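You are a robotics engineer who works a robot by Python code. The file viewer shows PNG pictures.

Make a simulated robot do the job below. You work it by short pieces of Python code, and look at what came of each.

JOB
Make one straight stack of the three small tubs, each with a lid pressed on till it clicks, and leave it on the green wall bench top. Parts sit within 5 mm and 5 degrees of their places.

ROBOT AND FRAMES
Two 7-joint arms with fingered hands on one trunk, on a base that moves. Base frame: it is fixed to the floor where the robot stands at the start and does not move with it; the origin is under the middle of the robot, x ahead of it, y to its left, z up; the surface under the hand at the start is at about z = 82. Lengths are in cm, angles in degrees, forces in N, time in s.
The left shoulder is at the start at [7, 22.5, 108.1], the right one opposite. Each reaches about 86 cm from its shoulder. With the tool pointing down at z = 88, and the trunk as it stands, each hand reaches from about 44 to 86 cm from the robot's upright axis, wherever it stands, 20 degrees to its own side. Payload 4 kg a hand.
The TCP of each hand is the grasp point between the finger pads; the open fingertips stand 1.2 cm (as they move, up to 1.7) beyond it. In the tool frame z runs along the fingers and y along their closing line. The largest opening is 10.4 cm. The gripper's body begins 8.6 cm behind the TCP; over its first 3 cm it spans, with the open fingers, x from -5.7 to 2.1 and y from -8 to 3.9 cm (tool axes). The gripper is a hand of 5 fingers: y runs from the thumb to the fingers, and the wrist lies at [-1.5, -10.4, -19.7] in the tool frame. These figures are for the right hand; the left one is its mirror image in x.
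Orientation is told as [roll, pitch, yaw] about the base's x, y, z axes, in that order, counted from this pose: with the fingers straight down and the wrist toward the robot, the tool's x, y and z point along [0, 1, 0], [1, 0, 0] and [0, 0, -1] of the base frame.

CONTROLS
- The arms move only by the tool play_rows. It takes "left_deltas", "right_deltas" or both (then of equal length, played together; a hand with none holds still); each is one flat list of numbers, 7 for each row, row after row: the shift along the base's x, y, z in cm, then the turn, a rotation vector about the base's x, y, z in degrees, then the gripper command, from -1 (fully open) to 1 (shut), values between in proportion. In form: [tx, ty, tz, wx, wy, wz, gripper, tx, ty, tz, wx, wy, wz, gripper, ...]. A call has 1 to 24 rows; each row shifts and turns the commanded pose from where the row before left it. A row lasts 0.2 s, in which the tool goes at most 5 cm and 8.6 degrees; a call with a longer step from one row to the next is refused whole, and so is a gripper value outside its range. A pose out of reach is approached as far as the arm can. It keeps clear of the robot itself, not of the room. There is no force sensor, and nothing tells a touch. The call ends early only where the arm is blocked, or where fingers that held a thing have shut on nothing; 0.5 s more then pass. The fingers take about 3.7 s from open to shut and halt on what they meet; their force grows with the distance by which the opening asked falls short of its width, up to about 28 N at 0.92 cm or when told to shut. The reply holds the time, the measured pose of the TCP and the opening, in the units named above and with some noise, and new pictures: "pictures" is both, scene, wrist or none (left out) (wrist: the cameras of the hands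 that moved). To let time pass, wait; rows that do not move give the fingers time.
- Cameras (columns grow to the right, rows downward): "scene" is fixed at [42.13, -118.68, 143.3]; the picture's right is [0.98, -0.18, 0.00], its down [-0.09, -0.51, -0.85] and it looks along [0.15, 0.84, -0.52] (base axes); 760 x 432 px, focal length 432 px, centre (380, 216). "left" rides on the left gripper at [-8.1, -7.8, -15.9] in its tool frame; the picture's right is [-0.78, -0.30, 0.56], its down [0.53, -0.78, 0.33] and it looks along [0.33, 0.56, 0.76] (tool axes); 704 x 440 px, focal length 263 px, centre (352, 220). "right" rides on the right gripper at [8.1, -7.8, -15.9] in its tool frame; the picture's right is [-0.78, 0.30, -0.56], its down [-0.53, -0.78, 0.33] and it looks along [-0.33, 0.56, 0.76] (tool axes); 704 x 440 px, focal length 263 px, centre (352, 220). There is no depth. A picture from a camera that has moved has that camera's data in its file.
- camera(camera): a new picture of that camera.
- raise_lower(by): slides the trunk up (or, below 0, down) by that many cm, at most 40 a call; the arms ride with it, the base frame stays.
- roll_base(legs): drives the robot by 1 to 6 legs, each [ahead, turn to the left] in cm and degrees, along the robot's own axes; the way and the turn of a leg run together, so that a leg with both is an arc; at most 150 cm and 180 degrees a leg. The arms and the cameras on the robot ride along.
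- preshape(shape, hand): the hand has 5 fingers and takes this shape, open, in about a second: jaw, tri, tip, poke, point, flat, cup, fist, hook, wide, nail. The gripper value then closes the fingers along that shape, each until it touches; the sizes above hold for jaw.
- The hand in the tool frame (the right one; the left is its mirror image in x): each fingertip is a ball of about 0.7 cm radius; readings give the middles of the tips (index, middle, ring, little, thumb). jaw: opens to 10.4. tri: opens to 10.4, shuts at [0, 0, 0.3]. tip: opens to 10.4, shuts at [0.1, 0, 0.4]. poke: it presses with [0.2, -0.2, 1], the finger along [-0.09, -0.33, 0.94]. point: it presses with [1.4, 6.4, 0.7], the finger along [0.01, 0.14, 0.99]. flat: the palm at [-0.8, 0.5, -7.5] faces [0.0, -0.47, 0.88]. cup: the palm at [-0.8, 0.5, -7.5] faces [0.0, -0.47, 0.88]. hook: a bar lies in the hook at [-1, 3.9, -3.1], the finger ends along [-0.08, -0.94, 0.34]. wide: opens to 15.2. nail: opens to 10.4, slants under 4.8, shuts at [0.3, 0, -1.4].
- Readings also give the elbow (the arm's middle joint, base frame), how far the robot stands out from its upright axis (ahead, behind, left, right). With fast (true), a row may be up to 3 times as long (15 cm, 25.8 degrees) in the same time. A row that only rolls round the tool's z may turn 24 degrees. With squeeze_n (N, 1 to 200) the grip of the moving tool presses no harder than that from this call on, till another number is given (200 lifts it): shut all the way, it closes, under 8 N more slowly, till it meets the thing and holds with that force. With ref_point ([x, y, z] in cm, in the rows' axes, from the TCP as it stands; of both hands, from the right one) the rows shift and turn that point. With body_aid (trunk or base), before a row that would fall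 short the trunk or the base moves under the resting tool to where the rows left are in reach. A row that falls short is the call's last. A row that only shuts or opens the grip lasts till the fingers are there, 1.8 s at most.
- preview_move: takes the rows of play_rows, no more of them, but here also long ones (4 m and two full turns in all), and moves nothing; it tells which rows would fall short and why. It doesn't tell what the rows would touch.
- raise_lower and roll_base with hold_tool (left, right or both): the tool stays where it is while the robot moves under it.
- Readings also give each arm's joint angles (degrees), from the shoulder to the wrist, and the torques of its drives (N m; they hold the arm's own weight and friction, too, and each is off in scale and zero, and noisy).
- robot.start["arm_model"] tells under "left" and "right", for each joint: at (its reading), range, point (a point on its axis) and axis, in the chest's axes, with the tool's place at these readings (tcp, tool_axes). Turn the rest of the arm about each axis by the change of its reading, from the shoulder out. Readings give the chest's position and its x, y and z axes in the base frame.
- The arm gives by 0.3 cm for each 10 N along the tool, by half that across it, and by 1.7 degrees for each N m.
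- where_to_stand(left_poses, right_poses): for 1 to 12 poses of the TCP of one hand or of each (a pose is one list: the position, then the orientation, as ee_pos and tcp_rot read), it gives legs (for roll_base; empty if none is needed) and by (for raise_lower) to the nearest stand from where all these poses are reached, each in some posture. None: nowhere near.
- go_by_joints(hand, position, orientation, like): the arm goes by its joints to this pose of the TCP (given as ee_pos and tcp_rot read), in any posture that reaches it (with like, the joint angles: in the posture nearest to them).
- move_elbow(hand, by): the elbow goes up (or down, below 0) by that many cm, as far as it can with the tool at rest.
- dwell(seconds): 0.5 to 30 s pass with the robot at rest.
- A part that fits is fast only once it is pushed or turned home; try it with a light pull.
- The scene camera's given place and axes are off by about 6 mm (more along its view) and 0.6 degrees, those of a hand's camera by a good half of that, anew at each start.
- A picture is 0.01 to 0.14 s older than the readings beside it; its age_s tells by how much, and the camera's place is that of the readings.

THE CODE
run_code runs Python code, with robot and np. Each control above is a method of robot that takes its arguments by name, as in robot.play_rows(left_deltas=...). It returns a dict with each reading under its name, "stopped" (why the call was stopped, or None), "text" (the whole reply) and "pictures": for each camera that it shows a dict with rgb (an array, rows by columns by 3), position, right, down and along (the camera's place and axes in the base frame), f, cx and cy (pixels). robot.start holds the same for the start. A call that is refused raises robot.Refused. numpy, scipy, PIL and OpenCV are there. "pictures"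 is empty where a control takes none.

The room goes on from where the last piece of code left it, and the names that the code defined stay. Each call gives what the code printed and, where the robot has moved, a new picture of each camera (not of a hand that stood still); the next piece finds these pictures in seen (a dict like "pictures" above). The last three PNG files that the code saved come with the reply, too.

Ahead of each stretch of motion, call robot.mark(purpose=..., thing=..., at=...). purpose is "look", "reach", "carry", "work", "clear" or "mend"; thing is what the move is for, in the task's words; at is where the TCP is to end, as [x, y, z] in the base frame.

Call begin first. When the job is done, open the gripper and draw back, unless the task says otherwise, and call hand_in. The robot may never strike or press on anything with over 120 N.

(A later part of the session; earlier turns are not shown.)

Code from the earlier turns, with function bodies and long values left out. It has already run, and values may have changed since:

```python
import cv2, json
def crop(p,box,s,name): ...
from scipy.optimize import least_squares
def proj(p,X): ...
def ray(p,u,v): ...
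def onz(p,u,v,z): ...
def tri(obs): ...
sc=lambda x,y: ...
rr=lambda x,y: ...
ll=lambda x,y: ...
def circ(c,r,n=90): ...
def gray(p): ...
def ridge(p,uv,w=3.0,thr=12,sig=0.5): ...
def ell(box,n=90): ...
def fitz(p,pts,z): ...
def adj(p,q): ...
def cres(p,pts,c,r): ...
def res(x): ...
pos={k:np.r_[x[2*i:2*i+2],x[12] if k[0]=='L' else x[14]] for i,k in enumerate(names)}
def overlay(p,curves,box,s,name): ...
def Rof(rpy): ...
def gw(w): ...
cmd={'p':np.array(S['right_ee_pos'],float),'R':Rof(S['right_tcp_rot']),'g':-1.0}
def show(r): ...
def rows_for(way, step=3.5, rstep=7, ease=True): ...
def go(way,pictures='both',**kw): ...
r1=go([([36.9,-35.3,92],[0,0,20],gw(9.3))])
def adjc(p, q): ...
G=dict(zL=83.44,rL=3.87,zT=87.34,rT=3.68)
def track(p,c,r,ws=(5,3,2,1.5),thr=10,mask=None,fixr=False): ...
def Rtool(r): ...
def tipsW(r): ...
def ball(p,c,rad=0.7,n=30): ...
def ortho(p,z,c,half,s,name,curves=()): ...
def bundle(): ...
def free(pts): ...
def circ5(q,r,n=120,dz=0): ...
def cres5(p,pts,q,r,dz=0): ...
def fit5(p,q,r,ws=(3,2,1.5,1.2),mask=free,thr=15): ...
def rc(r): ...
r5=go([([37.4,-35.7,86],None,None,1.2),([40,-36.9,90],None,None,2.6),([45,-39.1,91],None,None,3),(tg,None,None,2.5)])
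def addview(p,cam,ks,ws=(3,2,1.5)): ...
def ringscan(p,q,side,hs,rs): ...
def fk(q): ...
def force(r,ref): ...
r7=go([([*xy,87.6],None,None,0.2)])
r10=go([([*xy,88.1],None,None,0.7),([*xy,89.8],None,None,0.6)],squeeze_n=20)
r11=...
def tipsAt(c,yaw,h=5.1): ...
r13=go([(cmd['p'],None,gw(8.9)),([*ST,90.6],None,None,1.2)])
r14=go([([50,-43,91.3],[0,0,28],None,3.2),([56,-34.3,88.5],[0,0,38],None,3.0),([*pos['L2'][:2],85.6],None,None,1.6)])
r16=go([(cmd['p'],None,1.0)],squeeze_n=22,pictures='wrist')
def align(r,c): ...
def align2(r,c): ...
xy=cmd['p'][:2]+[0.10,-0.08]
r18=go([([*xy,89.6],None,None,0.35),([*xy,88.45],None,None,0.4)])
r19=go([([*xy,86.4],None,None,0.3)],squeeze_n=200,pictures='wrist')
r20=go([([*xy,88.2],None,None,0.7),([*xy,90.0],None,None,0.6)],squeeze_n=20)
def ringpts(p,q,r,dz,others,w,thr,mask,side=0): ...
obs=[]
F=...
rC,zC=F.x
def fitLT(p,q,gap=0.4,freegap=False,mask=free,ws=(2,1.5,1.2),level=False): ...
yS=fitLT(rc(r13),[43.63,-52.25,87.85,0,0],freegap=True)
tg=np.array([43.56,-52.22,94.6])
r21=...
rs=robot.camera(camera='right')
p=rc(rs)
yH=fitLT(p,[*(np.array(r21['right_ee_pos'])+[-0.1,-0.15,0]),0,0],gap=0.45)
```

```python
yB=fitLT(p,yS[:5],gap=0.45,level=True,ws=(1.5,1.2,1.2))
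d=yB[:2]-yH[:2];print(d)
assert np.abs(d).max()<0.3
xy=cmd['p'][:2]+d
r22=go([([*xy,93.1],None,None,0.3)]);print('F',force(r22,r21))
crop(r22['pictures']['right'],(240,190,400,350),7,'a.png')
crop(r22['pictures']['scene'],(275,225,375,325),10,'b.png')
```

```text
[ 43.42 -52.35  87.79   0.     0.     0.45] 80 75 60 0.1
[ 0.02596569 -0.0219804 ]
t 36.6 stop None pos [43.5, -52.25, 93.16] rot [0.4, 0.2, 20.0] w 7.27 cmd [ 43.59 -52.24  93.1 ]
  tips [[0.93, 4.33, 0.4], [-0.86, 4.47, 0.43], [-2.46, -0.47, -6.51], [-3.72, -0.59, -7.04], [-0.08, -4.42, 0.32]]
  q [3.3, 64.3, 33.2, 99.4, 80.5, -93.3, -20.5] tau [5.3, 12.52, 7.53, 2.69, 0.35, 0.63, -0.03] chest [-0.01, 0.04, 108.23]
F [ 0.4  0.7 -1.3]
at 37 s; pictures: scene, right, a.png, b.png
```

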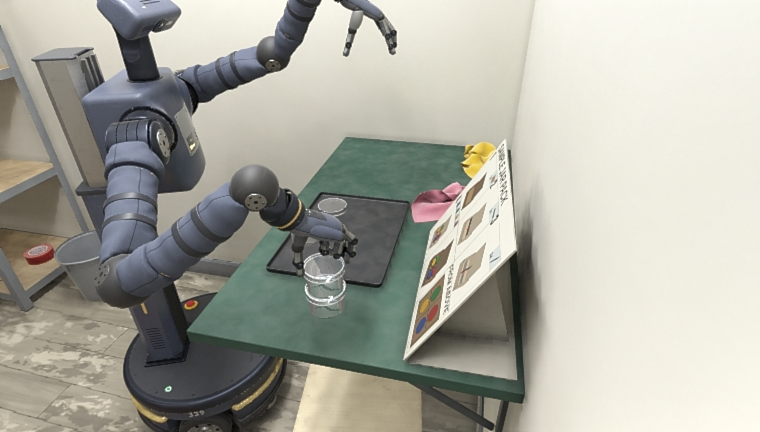

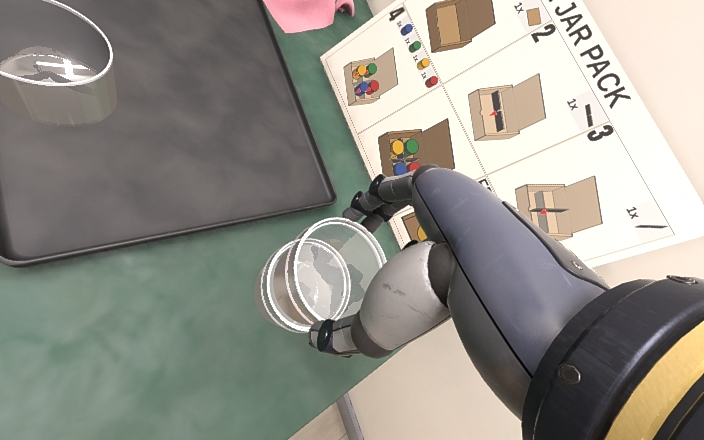

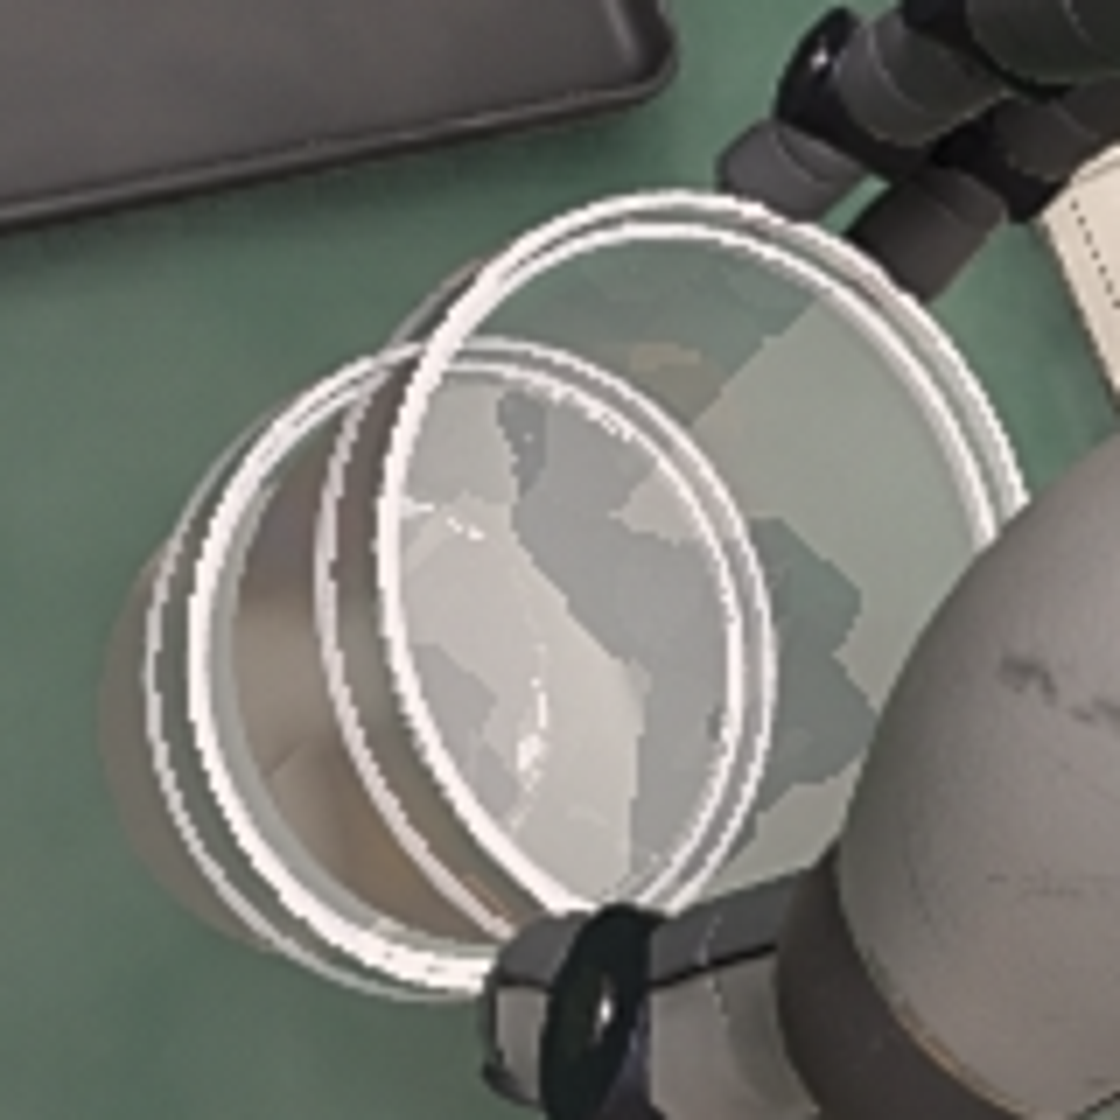

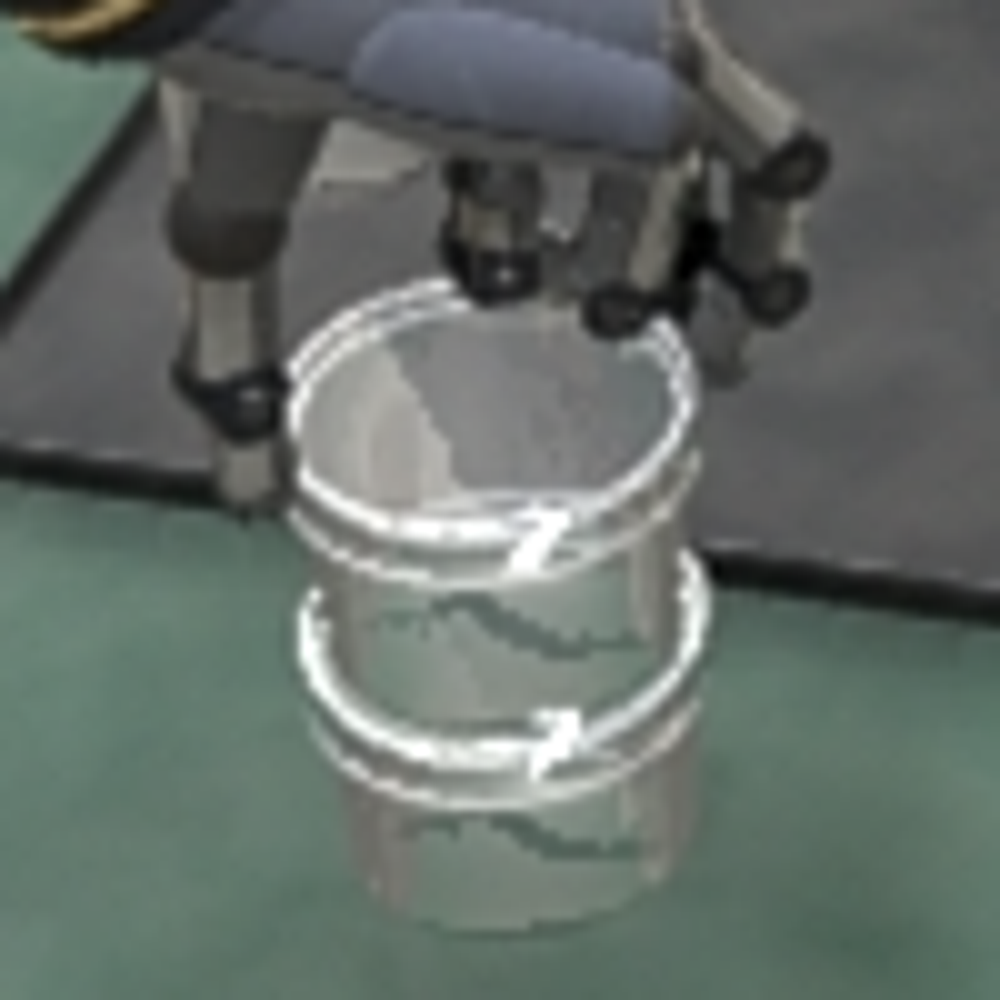

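```python
p=rc(robot.camera(camera='right'))
yH=fitLT(p,[*(np.array(r22['right_ee_pos'])+[0.03,-0.17,0.03]),0,0],gap=0.45);yB=fitLT(p,yB[:5],gap=0.45,level=True,ws=(1.5,1.2,1.2))
d=np.clip(yB[:2]-yH[:2],-0.1,0.1);print(d)
xy=xy+d*0.6
r23=go([([*xy,92.78],None,None,0.2)]);print('F',force(r23,r21))
p=rc(robot.camera(camera='right'))
yH=fitLT(p,[*(np.array(r23['right_ee_pos'])+[0.03,-0.17,0.03]),0,0],gap=0.45);yB=fitLT(p,yB[:5],gap=0.45,level=True,ws=(1.5,1.2,1.2))
```

```text
[ 43.59 -52.28  93.15  -0.17   0.08   0.45] 65 62 49 0.1
[ 43.53 -52.27  87.74   0.     0.     0.45] 82 77 62 0.1
[-0.05994229  0.0042011 ]
t 37.5 stop None pos [43.63, -52.16, 93.04] rot [0.1, 0.0, 20.0] w 7.21 cmd [ 43.55 -52.24  92.78]
  tips [[0.93, 4.33, 0.4], [-0.86, 4.47, 0.43], [-2.46, -0.47, -6.51], [-3.72, -0.59, -7.04], [-0.08, -4.42, 0.32]]
  q [3.1, 64.0, 33.5, 99.6, 80.3, -93.2, -20.7] tau [3.97, 11.24, 6.53, 2.19, -0.04, 0.24, -0.05] chest [-0.04, 0.08, 108.23]
F [ 0.2 -0.2 -5.1]
[ 43.45 -52.29  93.26  -0.11   0.18   0.45] 65 62 50 0.1
[ 43.44 -52.3   87.85  -0.     0.     0.45] 82 78 62 0.1
at 37 s; pictures: scene
```

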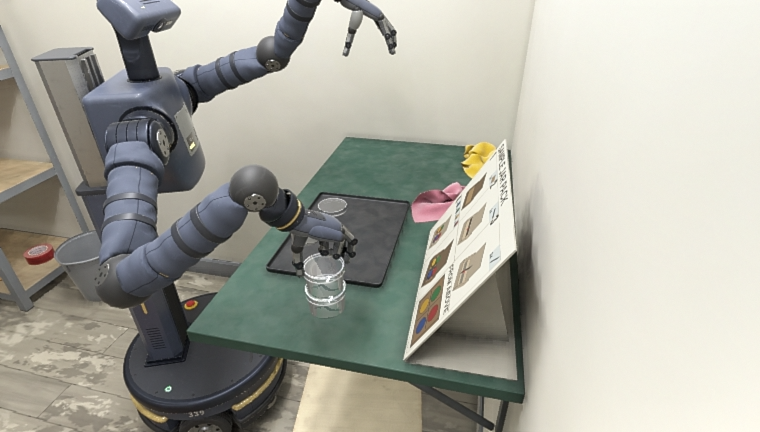

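```python
robot.mark(purpose='clear',thing='second lidded tub',at=[*xy,96])
r24=go([(cmd['p'],None,gw(8.9)),([*xy,96.0],None,None,1.2)])
yS2=fitLT(rc(r24),[43.48,-52.3,93.2,0,0],gap=0.45,ws=(2.5,1.5,1.2));yS1=fitLT(rc(r24),yS2[:5]-[0,0,5.41,0,0],gap=0.45,level=True,ws=(1.5,1.2,1.2))
L1=np.array([48.02,-13.8,83.87])
robot.mark(purpose='reach',thing='third lid',at=[*L1[:2],83.8])
r25=go([([45,-42,96.3],None,None,3.5),([47.7,-17,90.8],None,None,3.8),([*L1[:2],88],None,None,2.2),([*L1[:2],85.6],None,None,1.3)])
q,n,e=fit5(rc(r25),[*L1,0,0],G['rL']);print(q.round(2),n,round(e,2),'rel',(q[:3]-r25['right_ee_pos']).round(2),r25['right_elbow'])
crop(r24['pictures']['right'],(240,190,400,350),7,'a.png')
```

```text
t 39.5 stop None pos [43.44, -52.19, 96.14] rot [0.1, 0.1, 20.0] w 8.74 cmd [ 43.55 -52.24  96.  ]
  tips [[0.96, 5.16, 0.36], [-0.94, 5.09, 0.47], [-2.5, -0.74, -5.5], [-3.58, -0.77, -6.21], [0.02, -5.3, 0.3]]
  q [6.2, 67.7, 32.2, 98.6, 83.0, -94.7, -18.7] tau [5.87, 12.99, 7.7, 2.06, 0.29, 0.61, 0.01] chest [-0.02, 0.05, 108.23]
[ 43.36 -52.46  93.14  -0.2    0.06   0.45] 74 76 46 0.1
[ 43.35 -52.47  87.73   0.     0.     0.45] 77 71 54 0.1
t 42.8 stop None pos [47.94, -13.84, 85.7] rot [0.1, 0.0, 20.0] w 8.74 cmd [ 48.02 -13.8   85.6 ]
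  tips [[0.96, 5.16, 0.36], [-0.94, 5.09, 0.47], [-2.5, -0.74, -5.5], [-3.58, -0.77, -6.21], [0.02, -5.3, 0.3]]
  q [42.9, 39.8, -39.9, 127.4, 43.1, -93.0, 38.0] tau [9.83, 3.08, 7.77, 2.35, -0.5, 0.49, -0.05] chest [0.0, 0.07, 108.23]
[ 48.07 -13.86  83.92   0.05   0.25] 105 0.01 rel [ 0.13 -0.02 -1.78] [25.95, -42.56, 89.88]
at 43 s; pictures: scene, right, a.png
```

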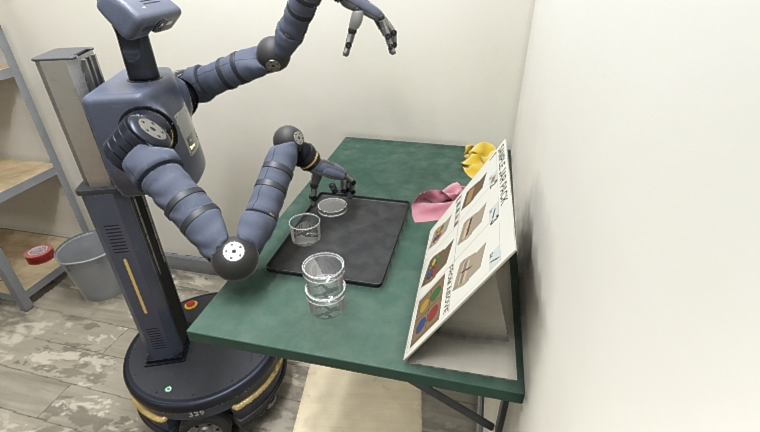

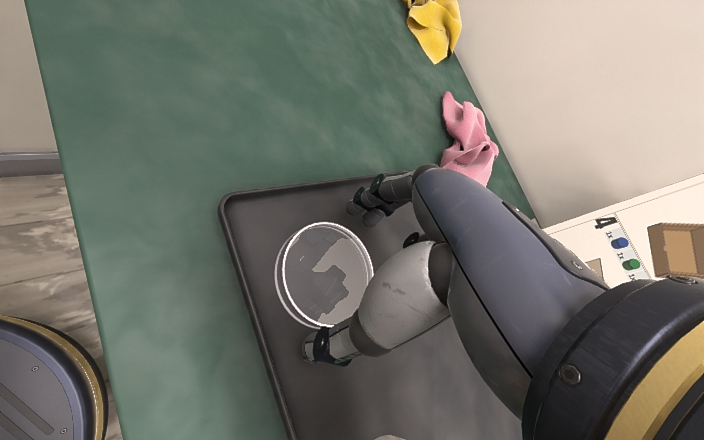

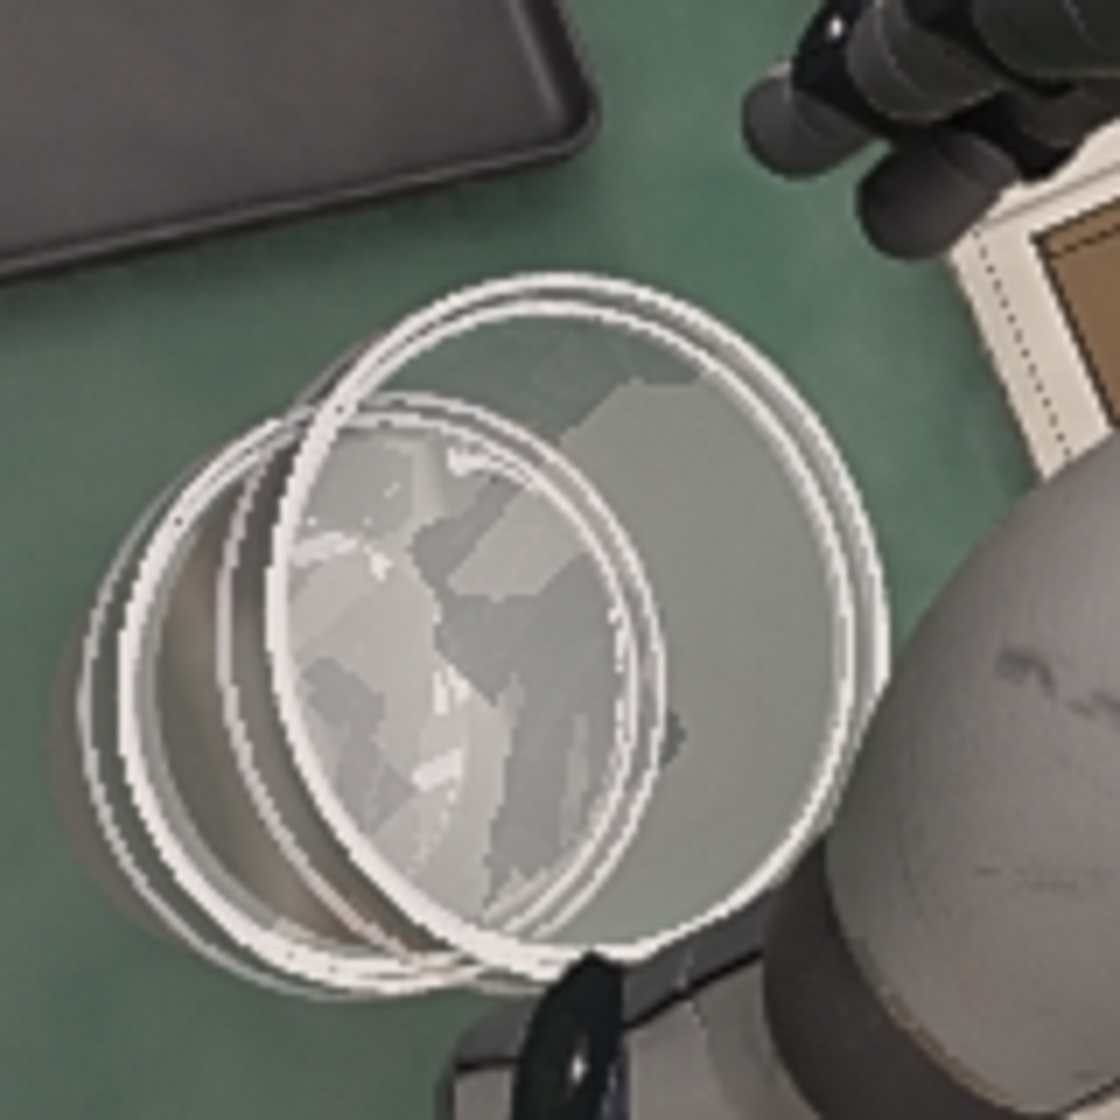

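```python
r26=go([([48.09,-13.8,83.76],None,None,0.95)],pictures='none')
assert r26['stopped'] is None and r26['right_ee_pos'][2]<83.99
r27=go([(cmd['p'],None,1.0)],squeeze_n=22,pictures='wrist');print(r27['right_elbow'])
q,n,e=fit5(rc(r27),[*(r27['right_ee_pos']+np.array([.05,0,.05])),0,0],G['rL']);rel=q[:3]-r27['right_ee_pos'];print(q.round(2),n,e,'rel',rel.round(2))
assert 7.1<r27['right_width']<8 and np.abs(rel).max()<0.4 and np.abs(q[3:]).max()<2
cT=pos['T2']+[-0.03,-0.08,0]
tg=np.r_[cT[:2]-rel[:2],90.3]
robot.mark(purpose='carry',thing='third lid',at=[tg[0],tg[1],88.1])
r28=go([([48,-14,86],None,None,1.2),([46.4,-16.7,90],None,None,2.6),([42.9,-22.8,91],None,None,2.6),(tg,None,None,2.5)]);print(r28['right_elbow'])
rr_=robot.camera(camera='right');rr_['right_ee_pos']=r28['right_ee_pos']
d=align2(rr_,cT);align(rr_,cT)
```

```text
t 43.5 stop None pos [47.94, -14.03, 83.77] rot [0.1, 0.1, 20.0] w 8.74 cmd [ 48.09 -13.8   83.76]
  tips [[0.96, 5.16, 0.36], [-0.94, 5.09, 0.47], [-2.5, -0.74, -5.5], [-3.58, -0.77, -6.21], [0.02, -5.3, 0.3]]
  q [40.4, 40.3, -40.9, 126.8, 40.9, -90.3, 37.5] tau [9.59, 2.63, 7.35, 2.47, -0.62, 0.55, 0.04] chest [-0.01, 0.05, 108.23]
t 44.8 stop None pos [47.94, -14.04, 83.81] rot [0.1, 0.1, 20.0] w 7.38 cmd [ 48.09 -13.8   83.76]
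  tips [[0.94, 4.6, 0.4], [-0.87, 4.57, 0.45], [-2.46, -0.71, -5.99], [-3.62, -0.77, -6.63], [0.07, -4.22, 0.3]]
  q [40.5, 40.3, -40.8, 126.9, 40.9, -90.4, 37.6] tau [10.27, 2.43, 7.25, 2.31, -0.47, 0.49, -0.04] chest [-0.01, 0.06, 108.23]
[25.42, -42.71, 89.26]
[ 48.11 -13.72  83.94  -0.15   0.32] 97 0.09278262209423241 rel [0.17 0.32 0.13]
t 47.3 stop None pos [40.19, -27.53, 90.3] rot [0.2, 0.0, 20.0] w 7.31 cmd [ 40.18 -27.5   90.3 ]
  tips [[0.94, 4.6, 0.4], [-0.87, 4.57, 0.45], [-2.45, -0.38, -6.62], [-3.67, -0.53, -6.98], [0.07, -4.22, 0.3]]
  q [13.7, 73.5, -1.7, 139.6, 70.1, -78.0, 30.1] tau [5.73, 8.59, 7.76, 0.88, -0.37, 0.6, 0.04] chest [-0.0, 0.02, 108.01]
[11.19, -53.98, 99.33]
lid [ 40.19 -27.41  90.39  -0.41   0.03] tub [ 40.32 -27.13  87.72] 70 0.01 shift [ 0.14  0.27 -2.67] tcp [40.19, -27.53, 90.3]
lid [ 40.19 -27.41  90.39  -0.41   0.03] 97 0.11 rel [-0.    0.12  0.09]
tub [ 40.32 -27.13  87.72] 3.67 85
tub5 [ 40.33 -27.13  87.69  -0.23  -0.35] 115 0.09
shift [ 0.13  0.27 -2.67]
at 47 s; pictures: scene, right, a.png
```

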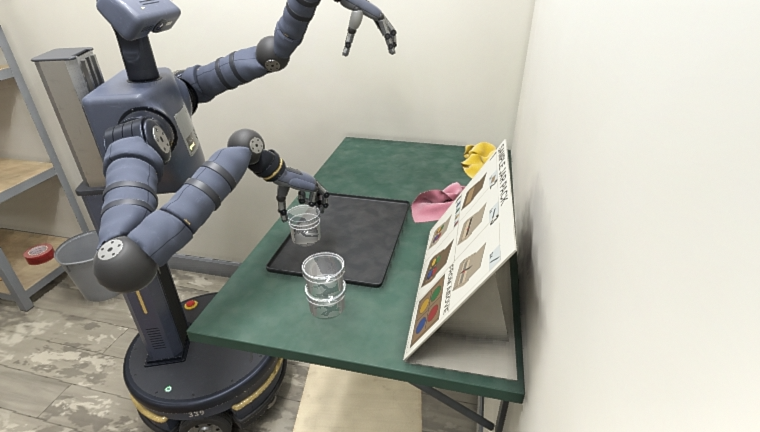

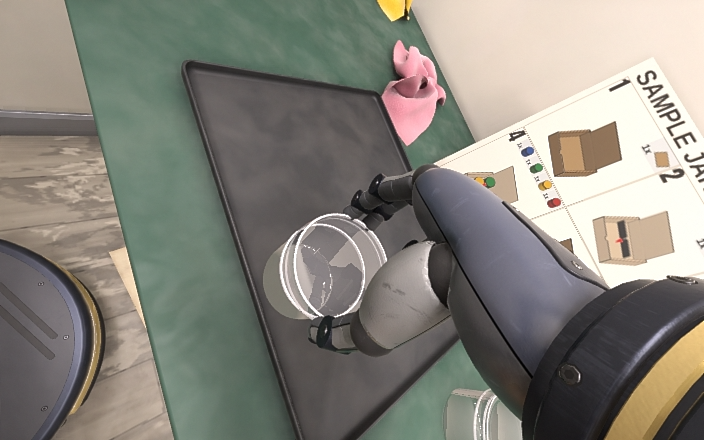

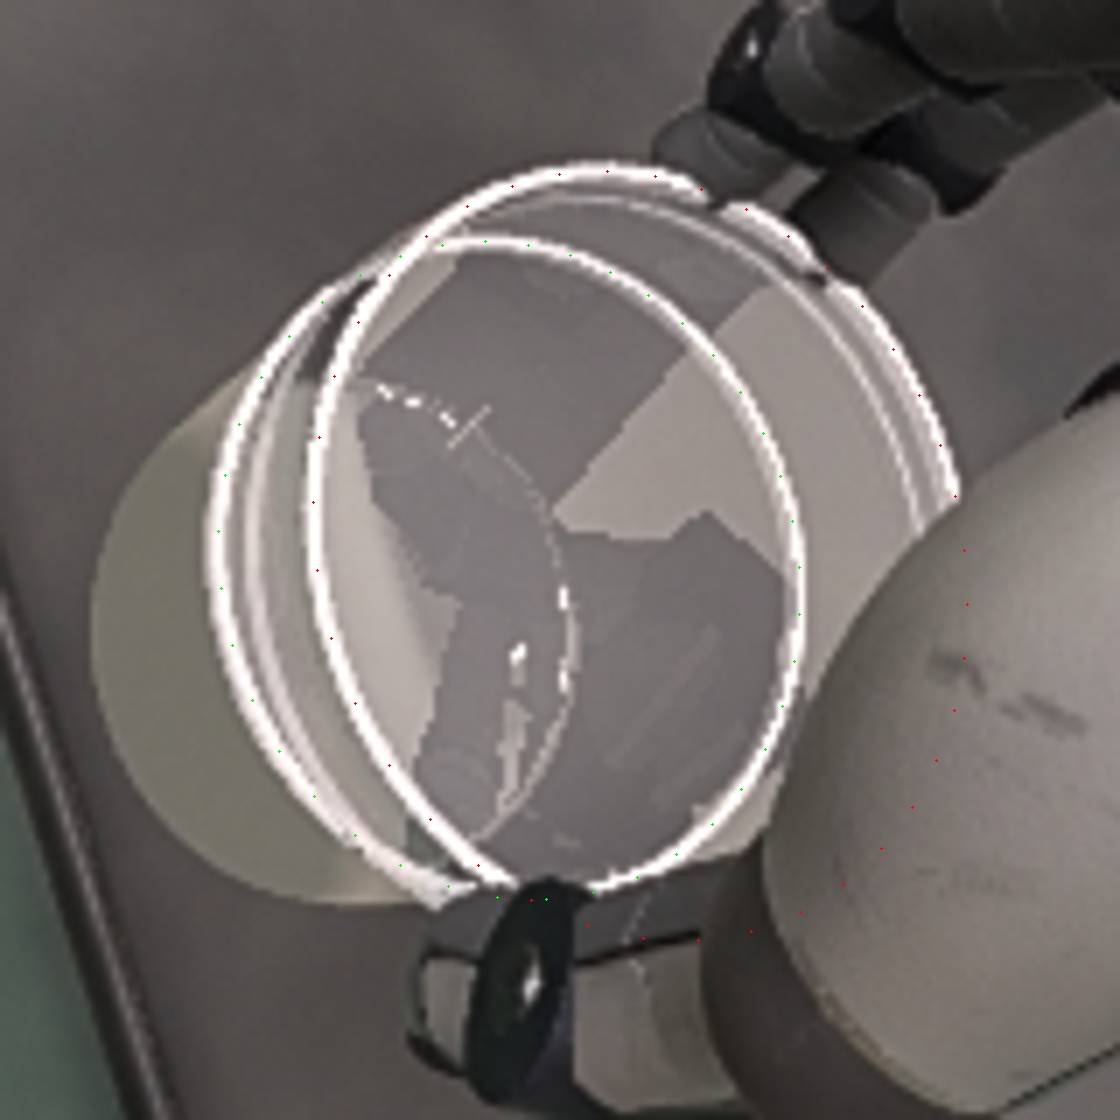

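```python
rel=np.array([0.05,0.18,0.1]);cT=np.array([40.32,-27.13,87.72])
xy=cmd['p'][:2]+d[:2]
r29=go([([*xy,89.5],None,None,0.35)],pictures='none')
rr_=robot.camera(camera='right');rr_['right_ee_pos']=r29['right_ee_pos']
d=align2(rr_,cT);assert np.abs(d[:2]).max()<0.2
xy=xy+d[:2]*0.8
r30=go([([*xy,89.2],None,None,0.4),([*xy,88.35],None,None,0.3)]);print('F',force(r30,r29))
crop(r30['pictures']['right'],(250,190,410,350),7,'a.png')
```

```text
t 48.2 stop None pos [40.26, -27.26, 89.52] rot [0.3, 0.1, 19.9] w 7.31 cmd [ 40.31 -27.23  89.5 ]
  tips [[0.94, 4.6, 0.4], [-0.87, 4.57, 0.45], [-2.45, -0.38, -6.62], [-3.67, -0.53, -6.98], [0.07, -4.22, 0.3]]
  q [13.6, 72.7, -3.2, 139.6, 68.4, -77.8, 30.4] tau [4.86, 8.12, 8.03, 0.95, -0.49, 0.67, -0.01] chest [0.01, 0.01, 108.02]
lid [ 40.42 -27.23  89.62  -0.45   0.26] tub [ 40.38 -27.18  87.72] 64 0.01 shift [-0.03  0.05 -1.9 ] tcp [40.26, -27.26, 89.52]
t 49.4 stop None pos [40.24, -27.24, 88.44] rot [0.3, 0.1, 19.9] w 7.31 cmd [ 40.29 -27.18  88.35]
  tips [[0.94, 4.6, 0.4], [-0.87, 4.57, 0.45], [-2.45, -0.38, -6.62], [-3.67, -0.53, -6.98], [0.07, -4.22, 0.3]]
  q [10.9, 72.4, -3.0, 139.7, 66.4, -76.3, 30.3] tau [5.26, 8.62, 8.28, 0.92, -0.47, 0.69, -0.06] chest [0.01, 0.02, 108.02]
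F [-0.6 -0.3  1.2]
at 49 s; pictures: scene, right, a.png
```

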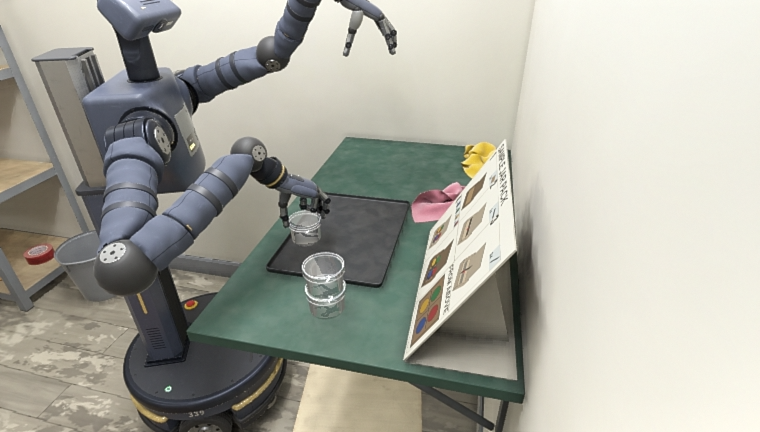

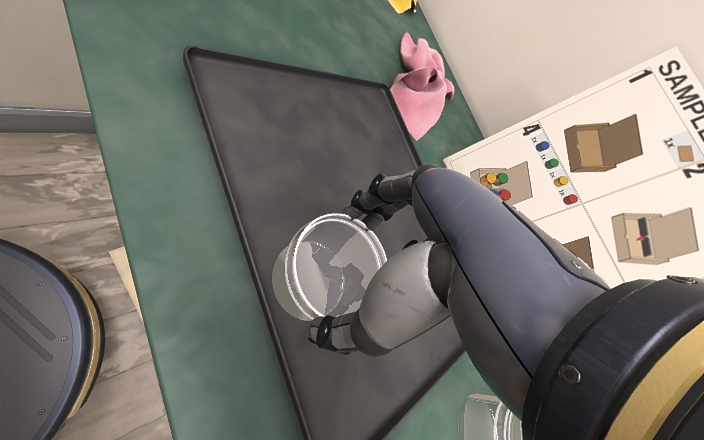

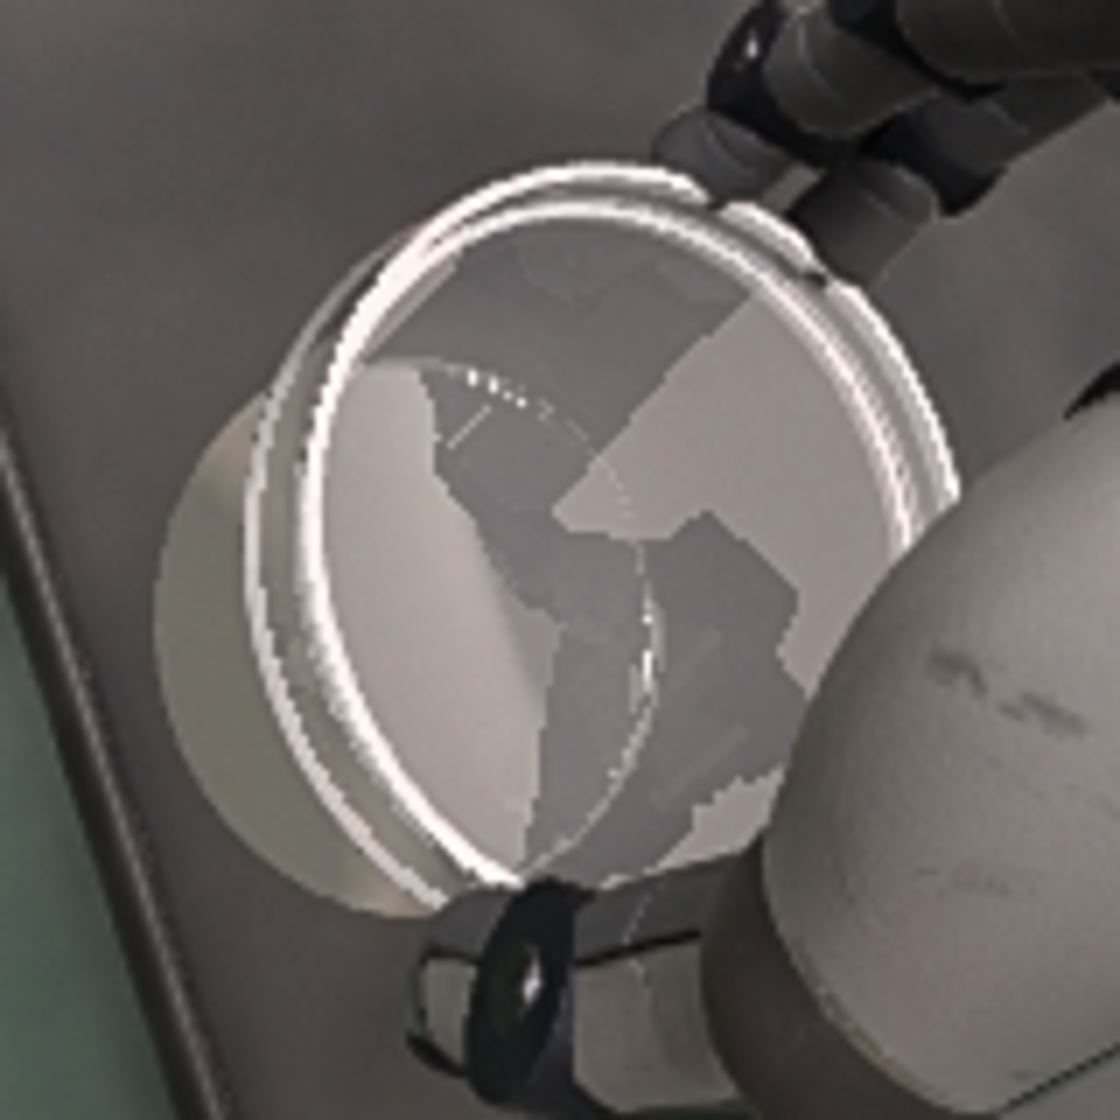

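```python
robot.mark(purpose='work',thing='third lid',at=[*xy,88.0])
r31=go([([*xy,86.35],None,None,0.3)],squeeze_n=200,pictures='wrist');print('F',force(r31,r30))
crop(r31['pictures']['right'],(250,190,410,350),7,'a.png')
assert r31['stopped'] is None and r31['right_ee_pos'][2]>87.6
robot.mark(purpose='work',thing='third lid (light pull)',at=[*xy,90])
r32=go([([*xy,88.1],None,None,0.7),([*xy,89.9],None,None,0.6)],squeeze_n=20)
crop(r32['pictures']['right'],(250,190,410,350),7,'b.png')
crop(r32['pictures']['scene'],(265,180,385,330),7,'c.png')
yH=fitLT(rc(r32),[*(np.array(r32['right_ee_pos'])+[0.1,0.12,0.1]),0,0],freegap=True,gap=0.45);print('rel',(yH[:3]-r32['right_ee_pos']).round(2))
```

```text
t 51.0 stop None pos [40.27, -27.3, 87.82] rot [-0.2, -0.8, 19.8] w 6.74 cmd [ 40.29 -27.18  86.35]
  tips [[0.91, 4.53, 0.5], [-0.81, 4.55, 0.34], [-2.45, -0.38, -6.62], [-3.67, -0.53, -6.98], [0.07, -4.22, 0.3]]
  q [8.4, 72.3, -2.5, 139.8, 64.1, -74.5, 30.3] tau [-3.16, 6.89, -6.25, -0.29, 1.36, -2.0, -0.15] chest [-0.26, 0.11, 108.0]
F [  2.7   5.2 -39. ]
t 52.7 stop None pos [40.21, -27.04, 89.96] rot [0.2, 0.2, 20.0] w 7.17 cmd [ 40.29 -27.18  89.9 ]
  tips [[0.91, 4.53, 0.5], [-0.78, 4.63, 0.44], [-2.45, -0.38, -6.62], [-3.67, -0.53, -6.98], [0.07, -4.22, 0.3]]
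  q [15.4, 72.7, -4.0, 139.7, 69.0, -78.4, 30.8] tau [5.38, 8.09, 8.24, 0.52, -0.39, 0.69, -0.02] chest [-0.09, -0.04, 107.98]
[ 40.46 -27.05  89.98   0.15  -0.01   0.44] 64 65 56 0.08
rel [ 0.25 -0.01  0.02]
at 53 s; pictures: scene, right, a.png, b.png, c.png
```

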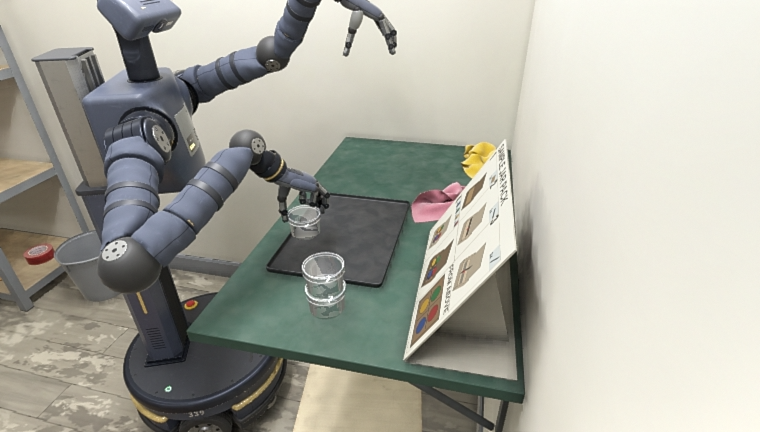

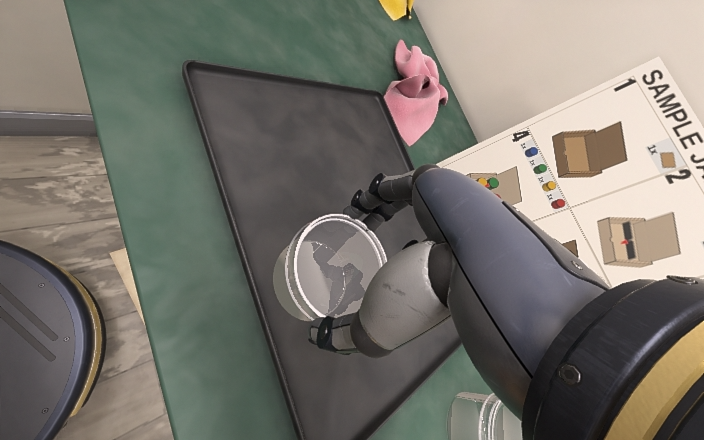

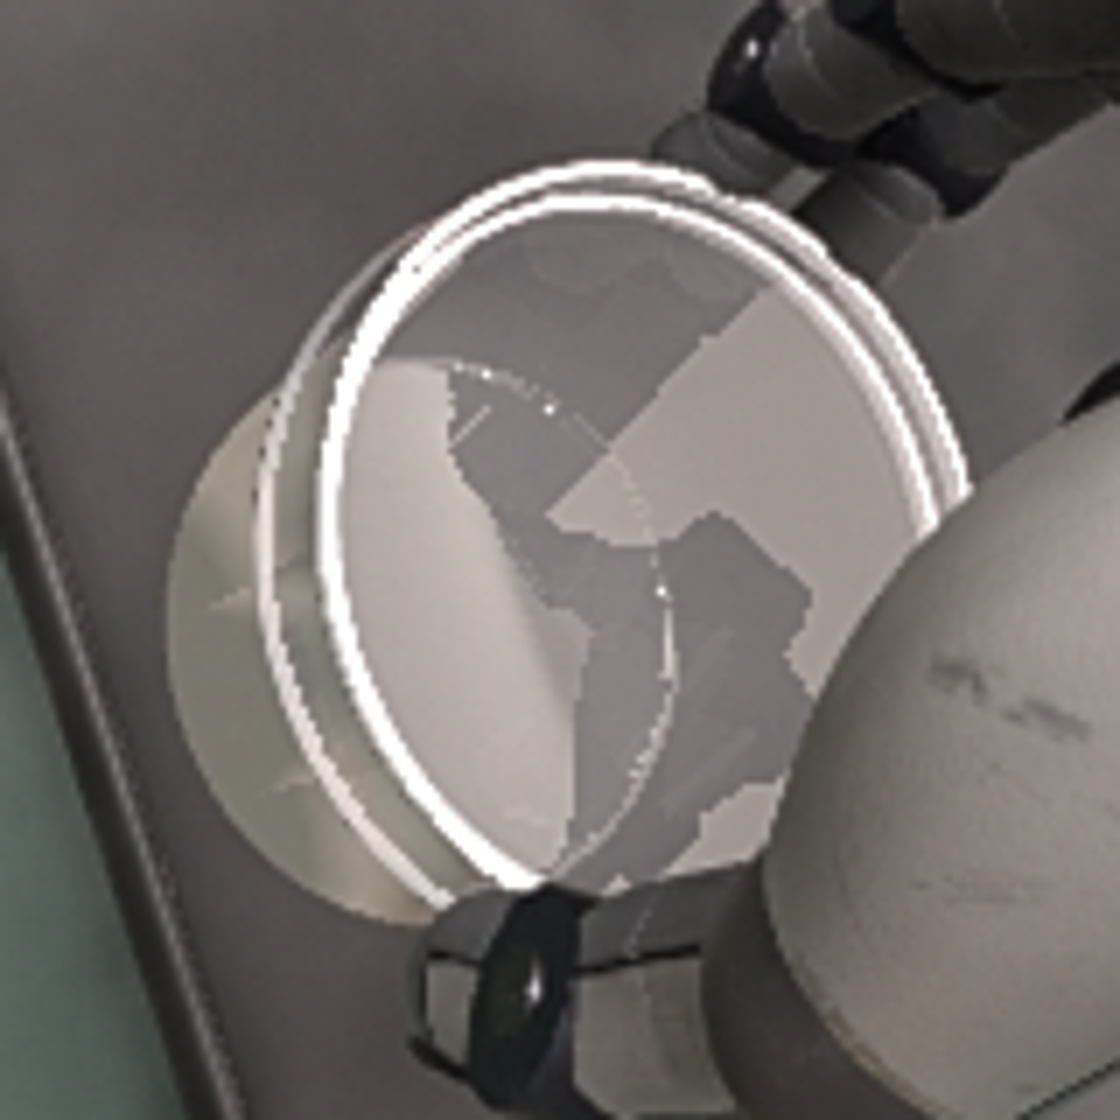

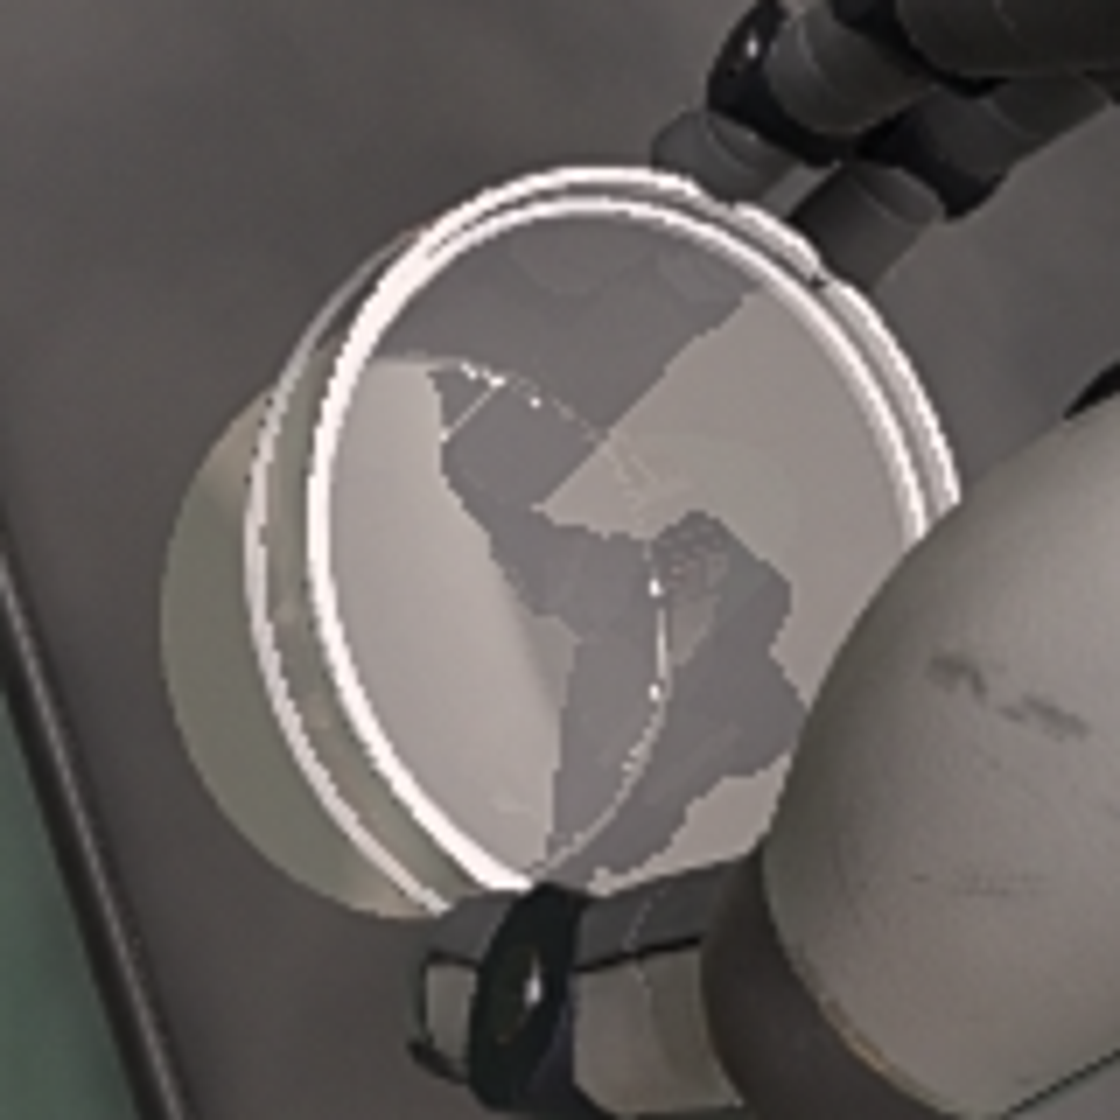

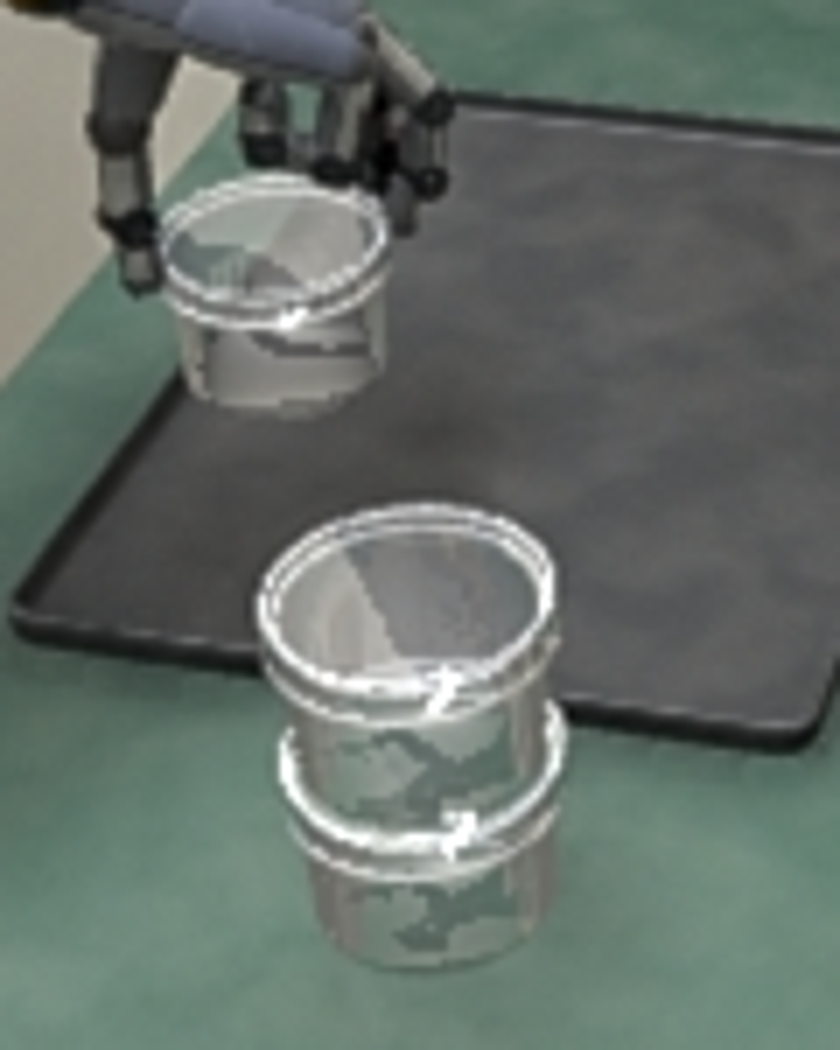

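```python
tg=np.array([43.36,-52.41,99.8])
robot.mark(purpose='carry',thing='third lidded tub',at=[tg[0],tg[1],98.5])
r33=go([([40.5,-28.5,92],None,None,1.3),([41.6,-37,99.3],None,None,3.0),([42.9,-48.3,101.1],None,None,3.0),(tg,None,None,1.5)])
p=rc(robot.camera(camera='right'))
yH=fitLT(p,[*(np.array(r33['right_ee_pos'])+[0.17,0.05,0.05]),0,0],gap=0.45)
yB=fitLT(p,[43.44,-52.36,93.19,0,0],gap=0.45,level=True,ws=(1.5,1.2,1.2))
overlay(p,[(circ5(yH,G['rL'],40),(255,0,0)),(circ5(yB,G['rL'],40),(0,255,0)),(circ5(yB,G['rT'],40,-.45),(0,255,0)),(circ5(yB,rC,40,zC),(0,0,255))],(240,190,400,350),7,'a.png')
crop(r33['pictures']['scene'],(265,205,385,325),8,'b.png')
```

```text
t 55.9 stop None pos [43.32, -52.42, 99.83] rot [0.2, 0.1, 20.0] w 7.17 cmd [ 43.36 -52.41  99.8 ]
  tips [[0.91, 4.53, 0.5], [-0.78, 4.63, 0.44], [-2.45, -0.38, -6.62], [-3.67, -0.53, -6.98], [0.07, -4.22, 0.3]]
  q [8.6, 73.9, 30.6, 96.5, 88.1, -94.9, -17.0] tau [5.29, 12.82, 8.5, 1.66, 0.18, 0.71, 0.08] chest [-0.09, -0.05, 107.98]
[ 43.42 -52.31 100.01   0.2    0.16   0.45] 53 51 52 0.1
[ 43.5  -52.32  93.28  -0.     0.     0.45] 88 82 43 0.1
at 56 s; pictures: scene, right, a.png, b.png
```

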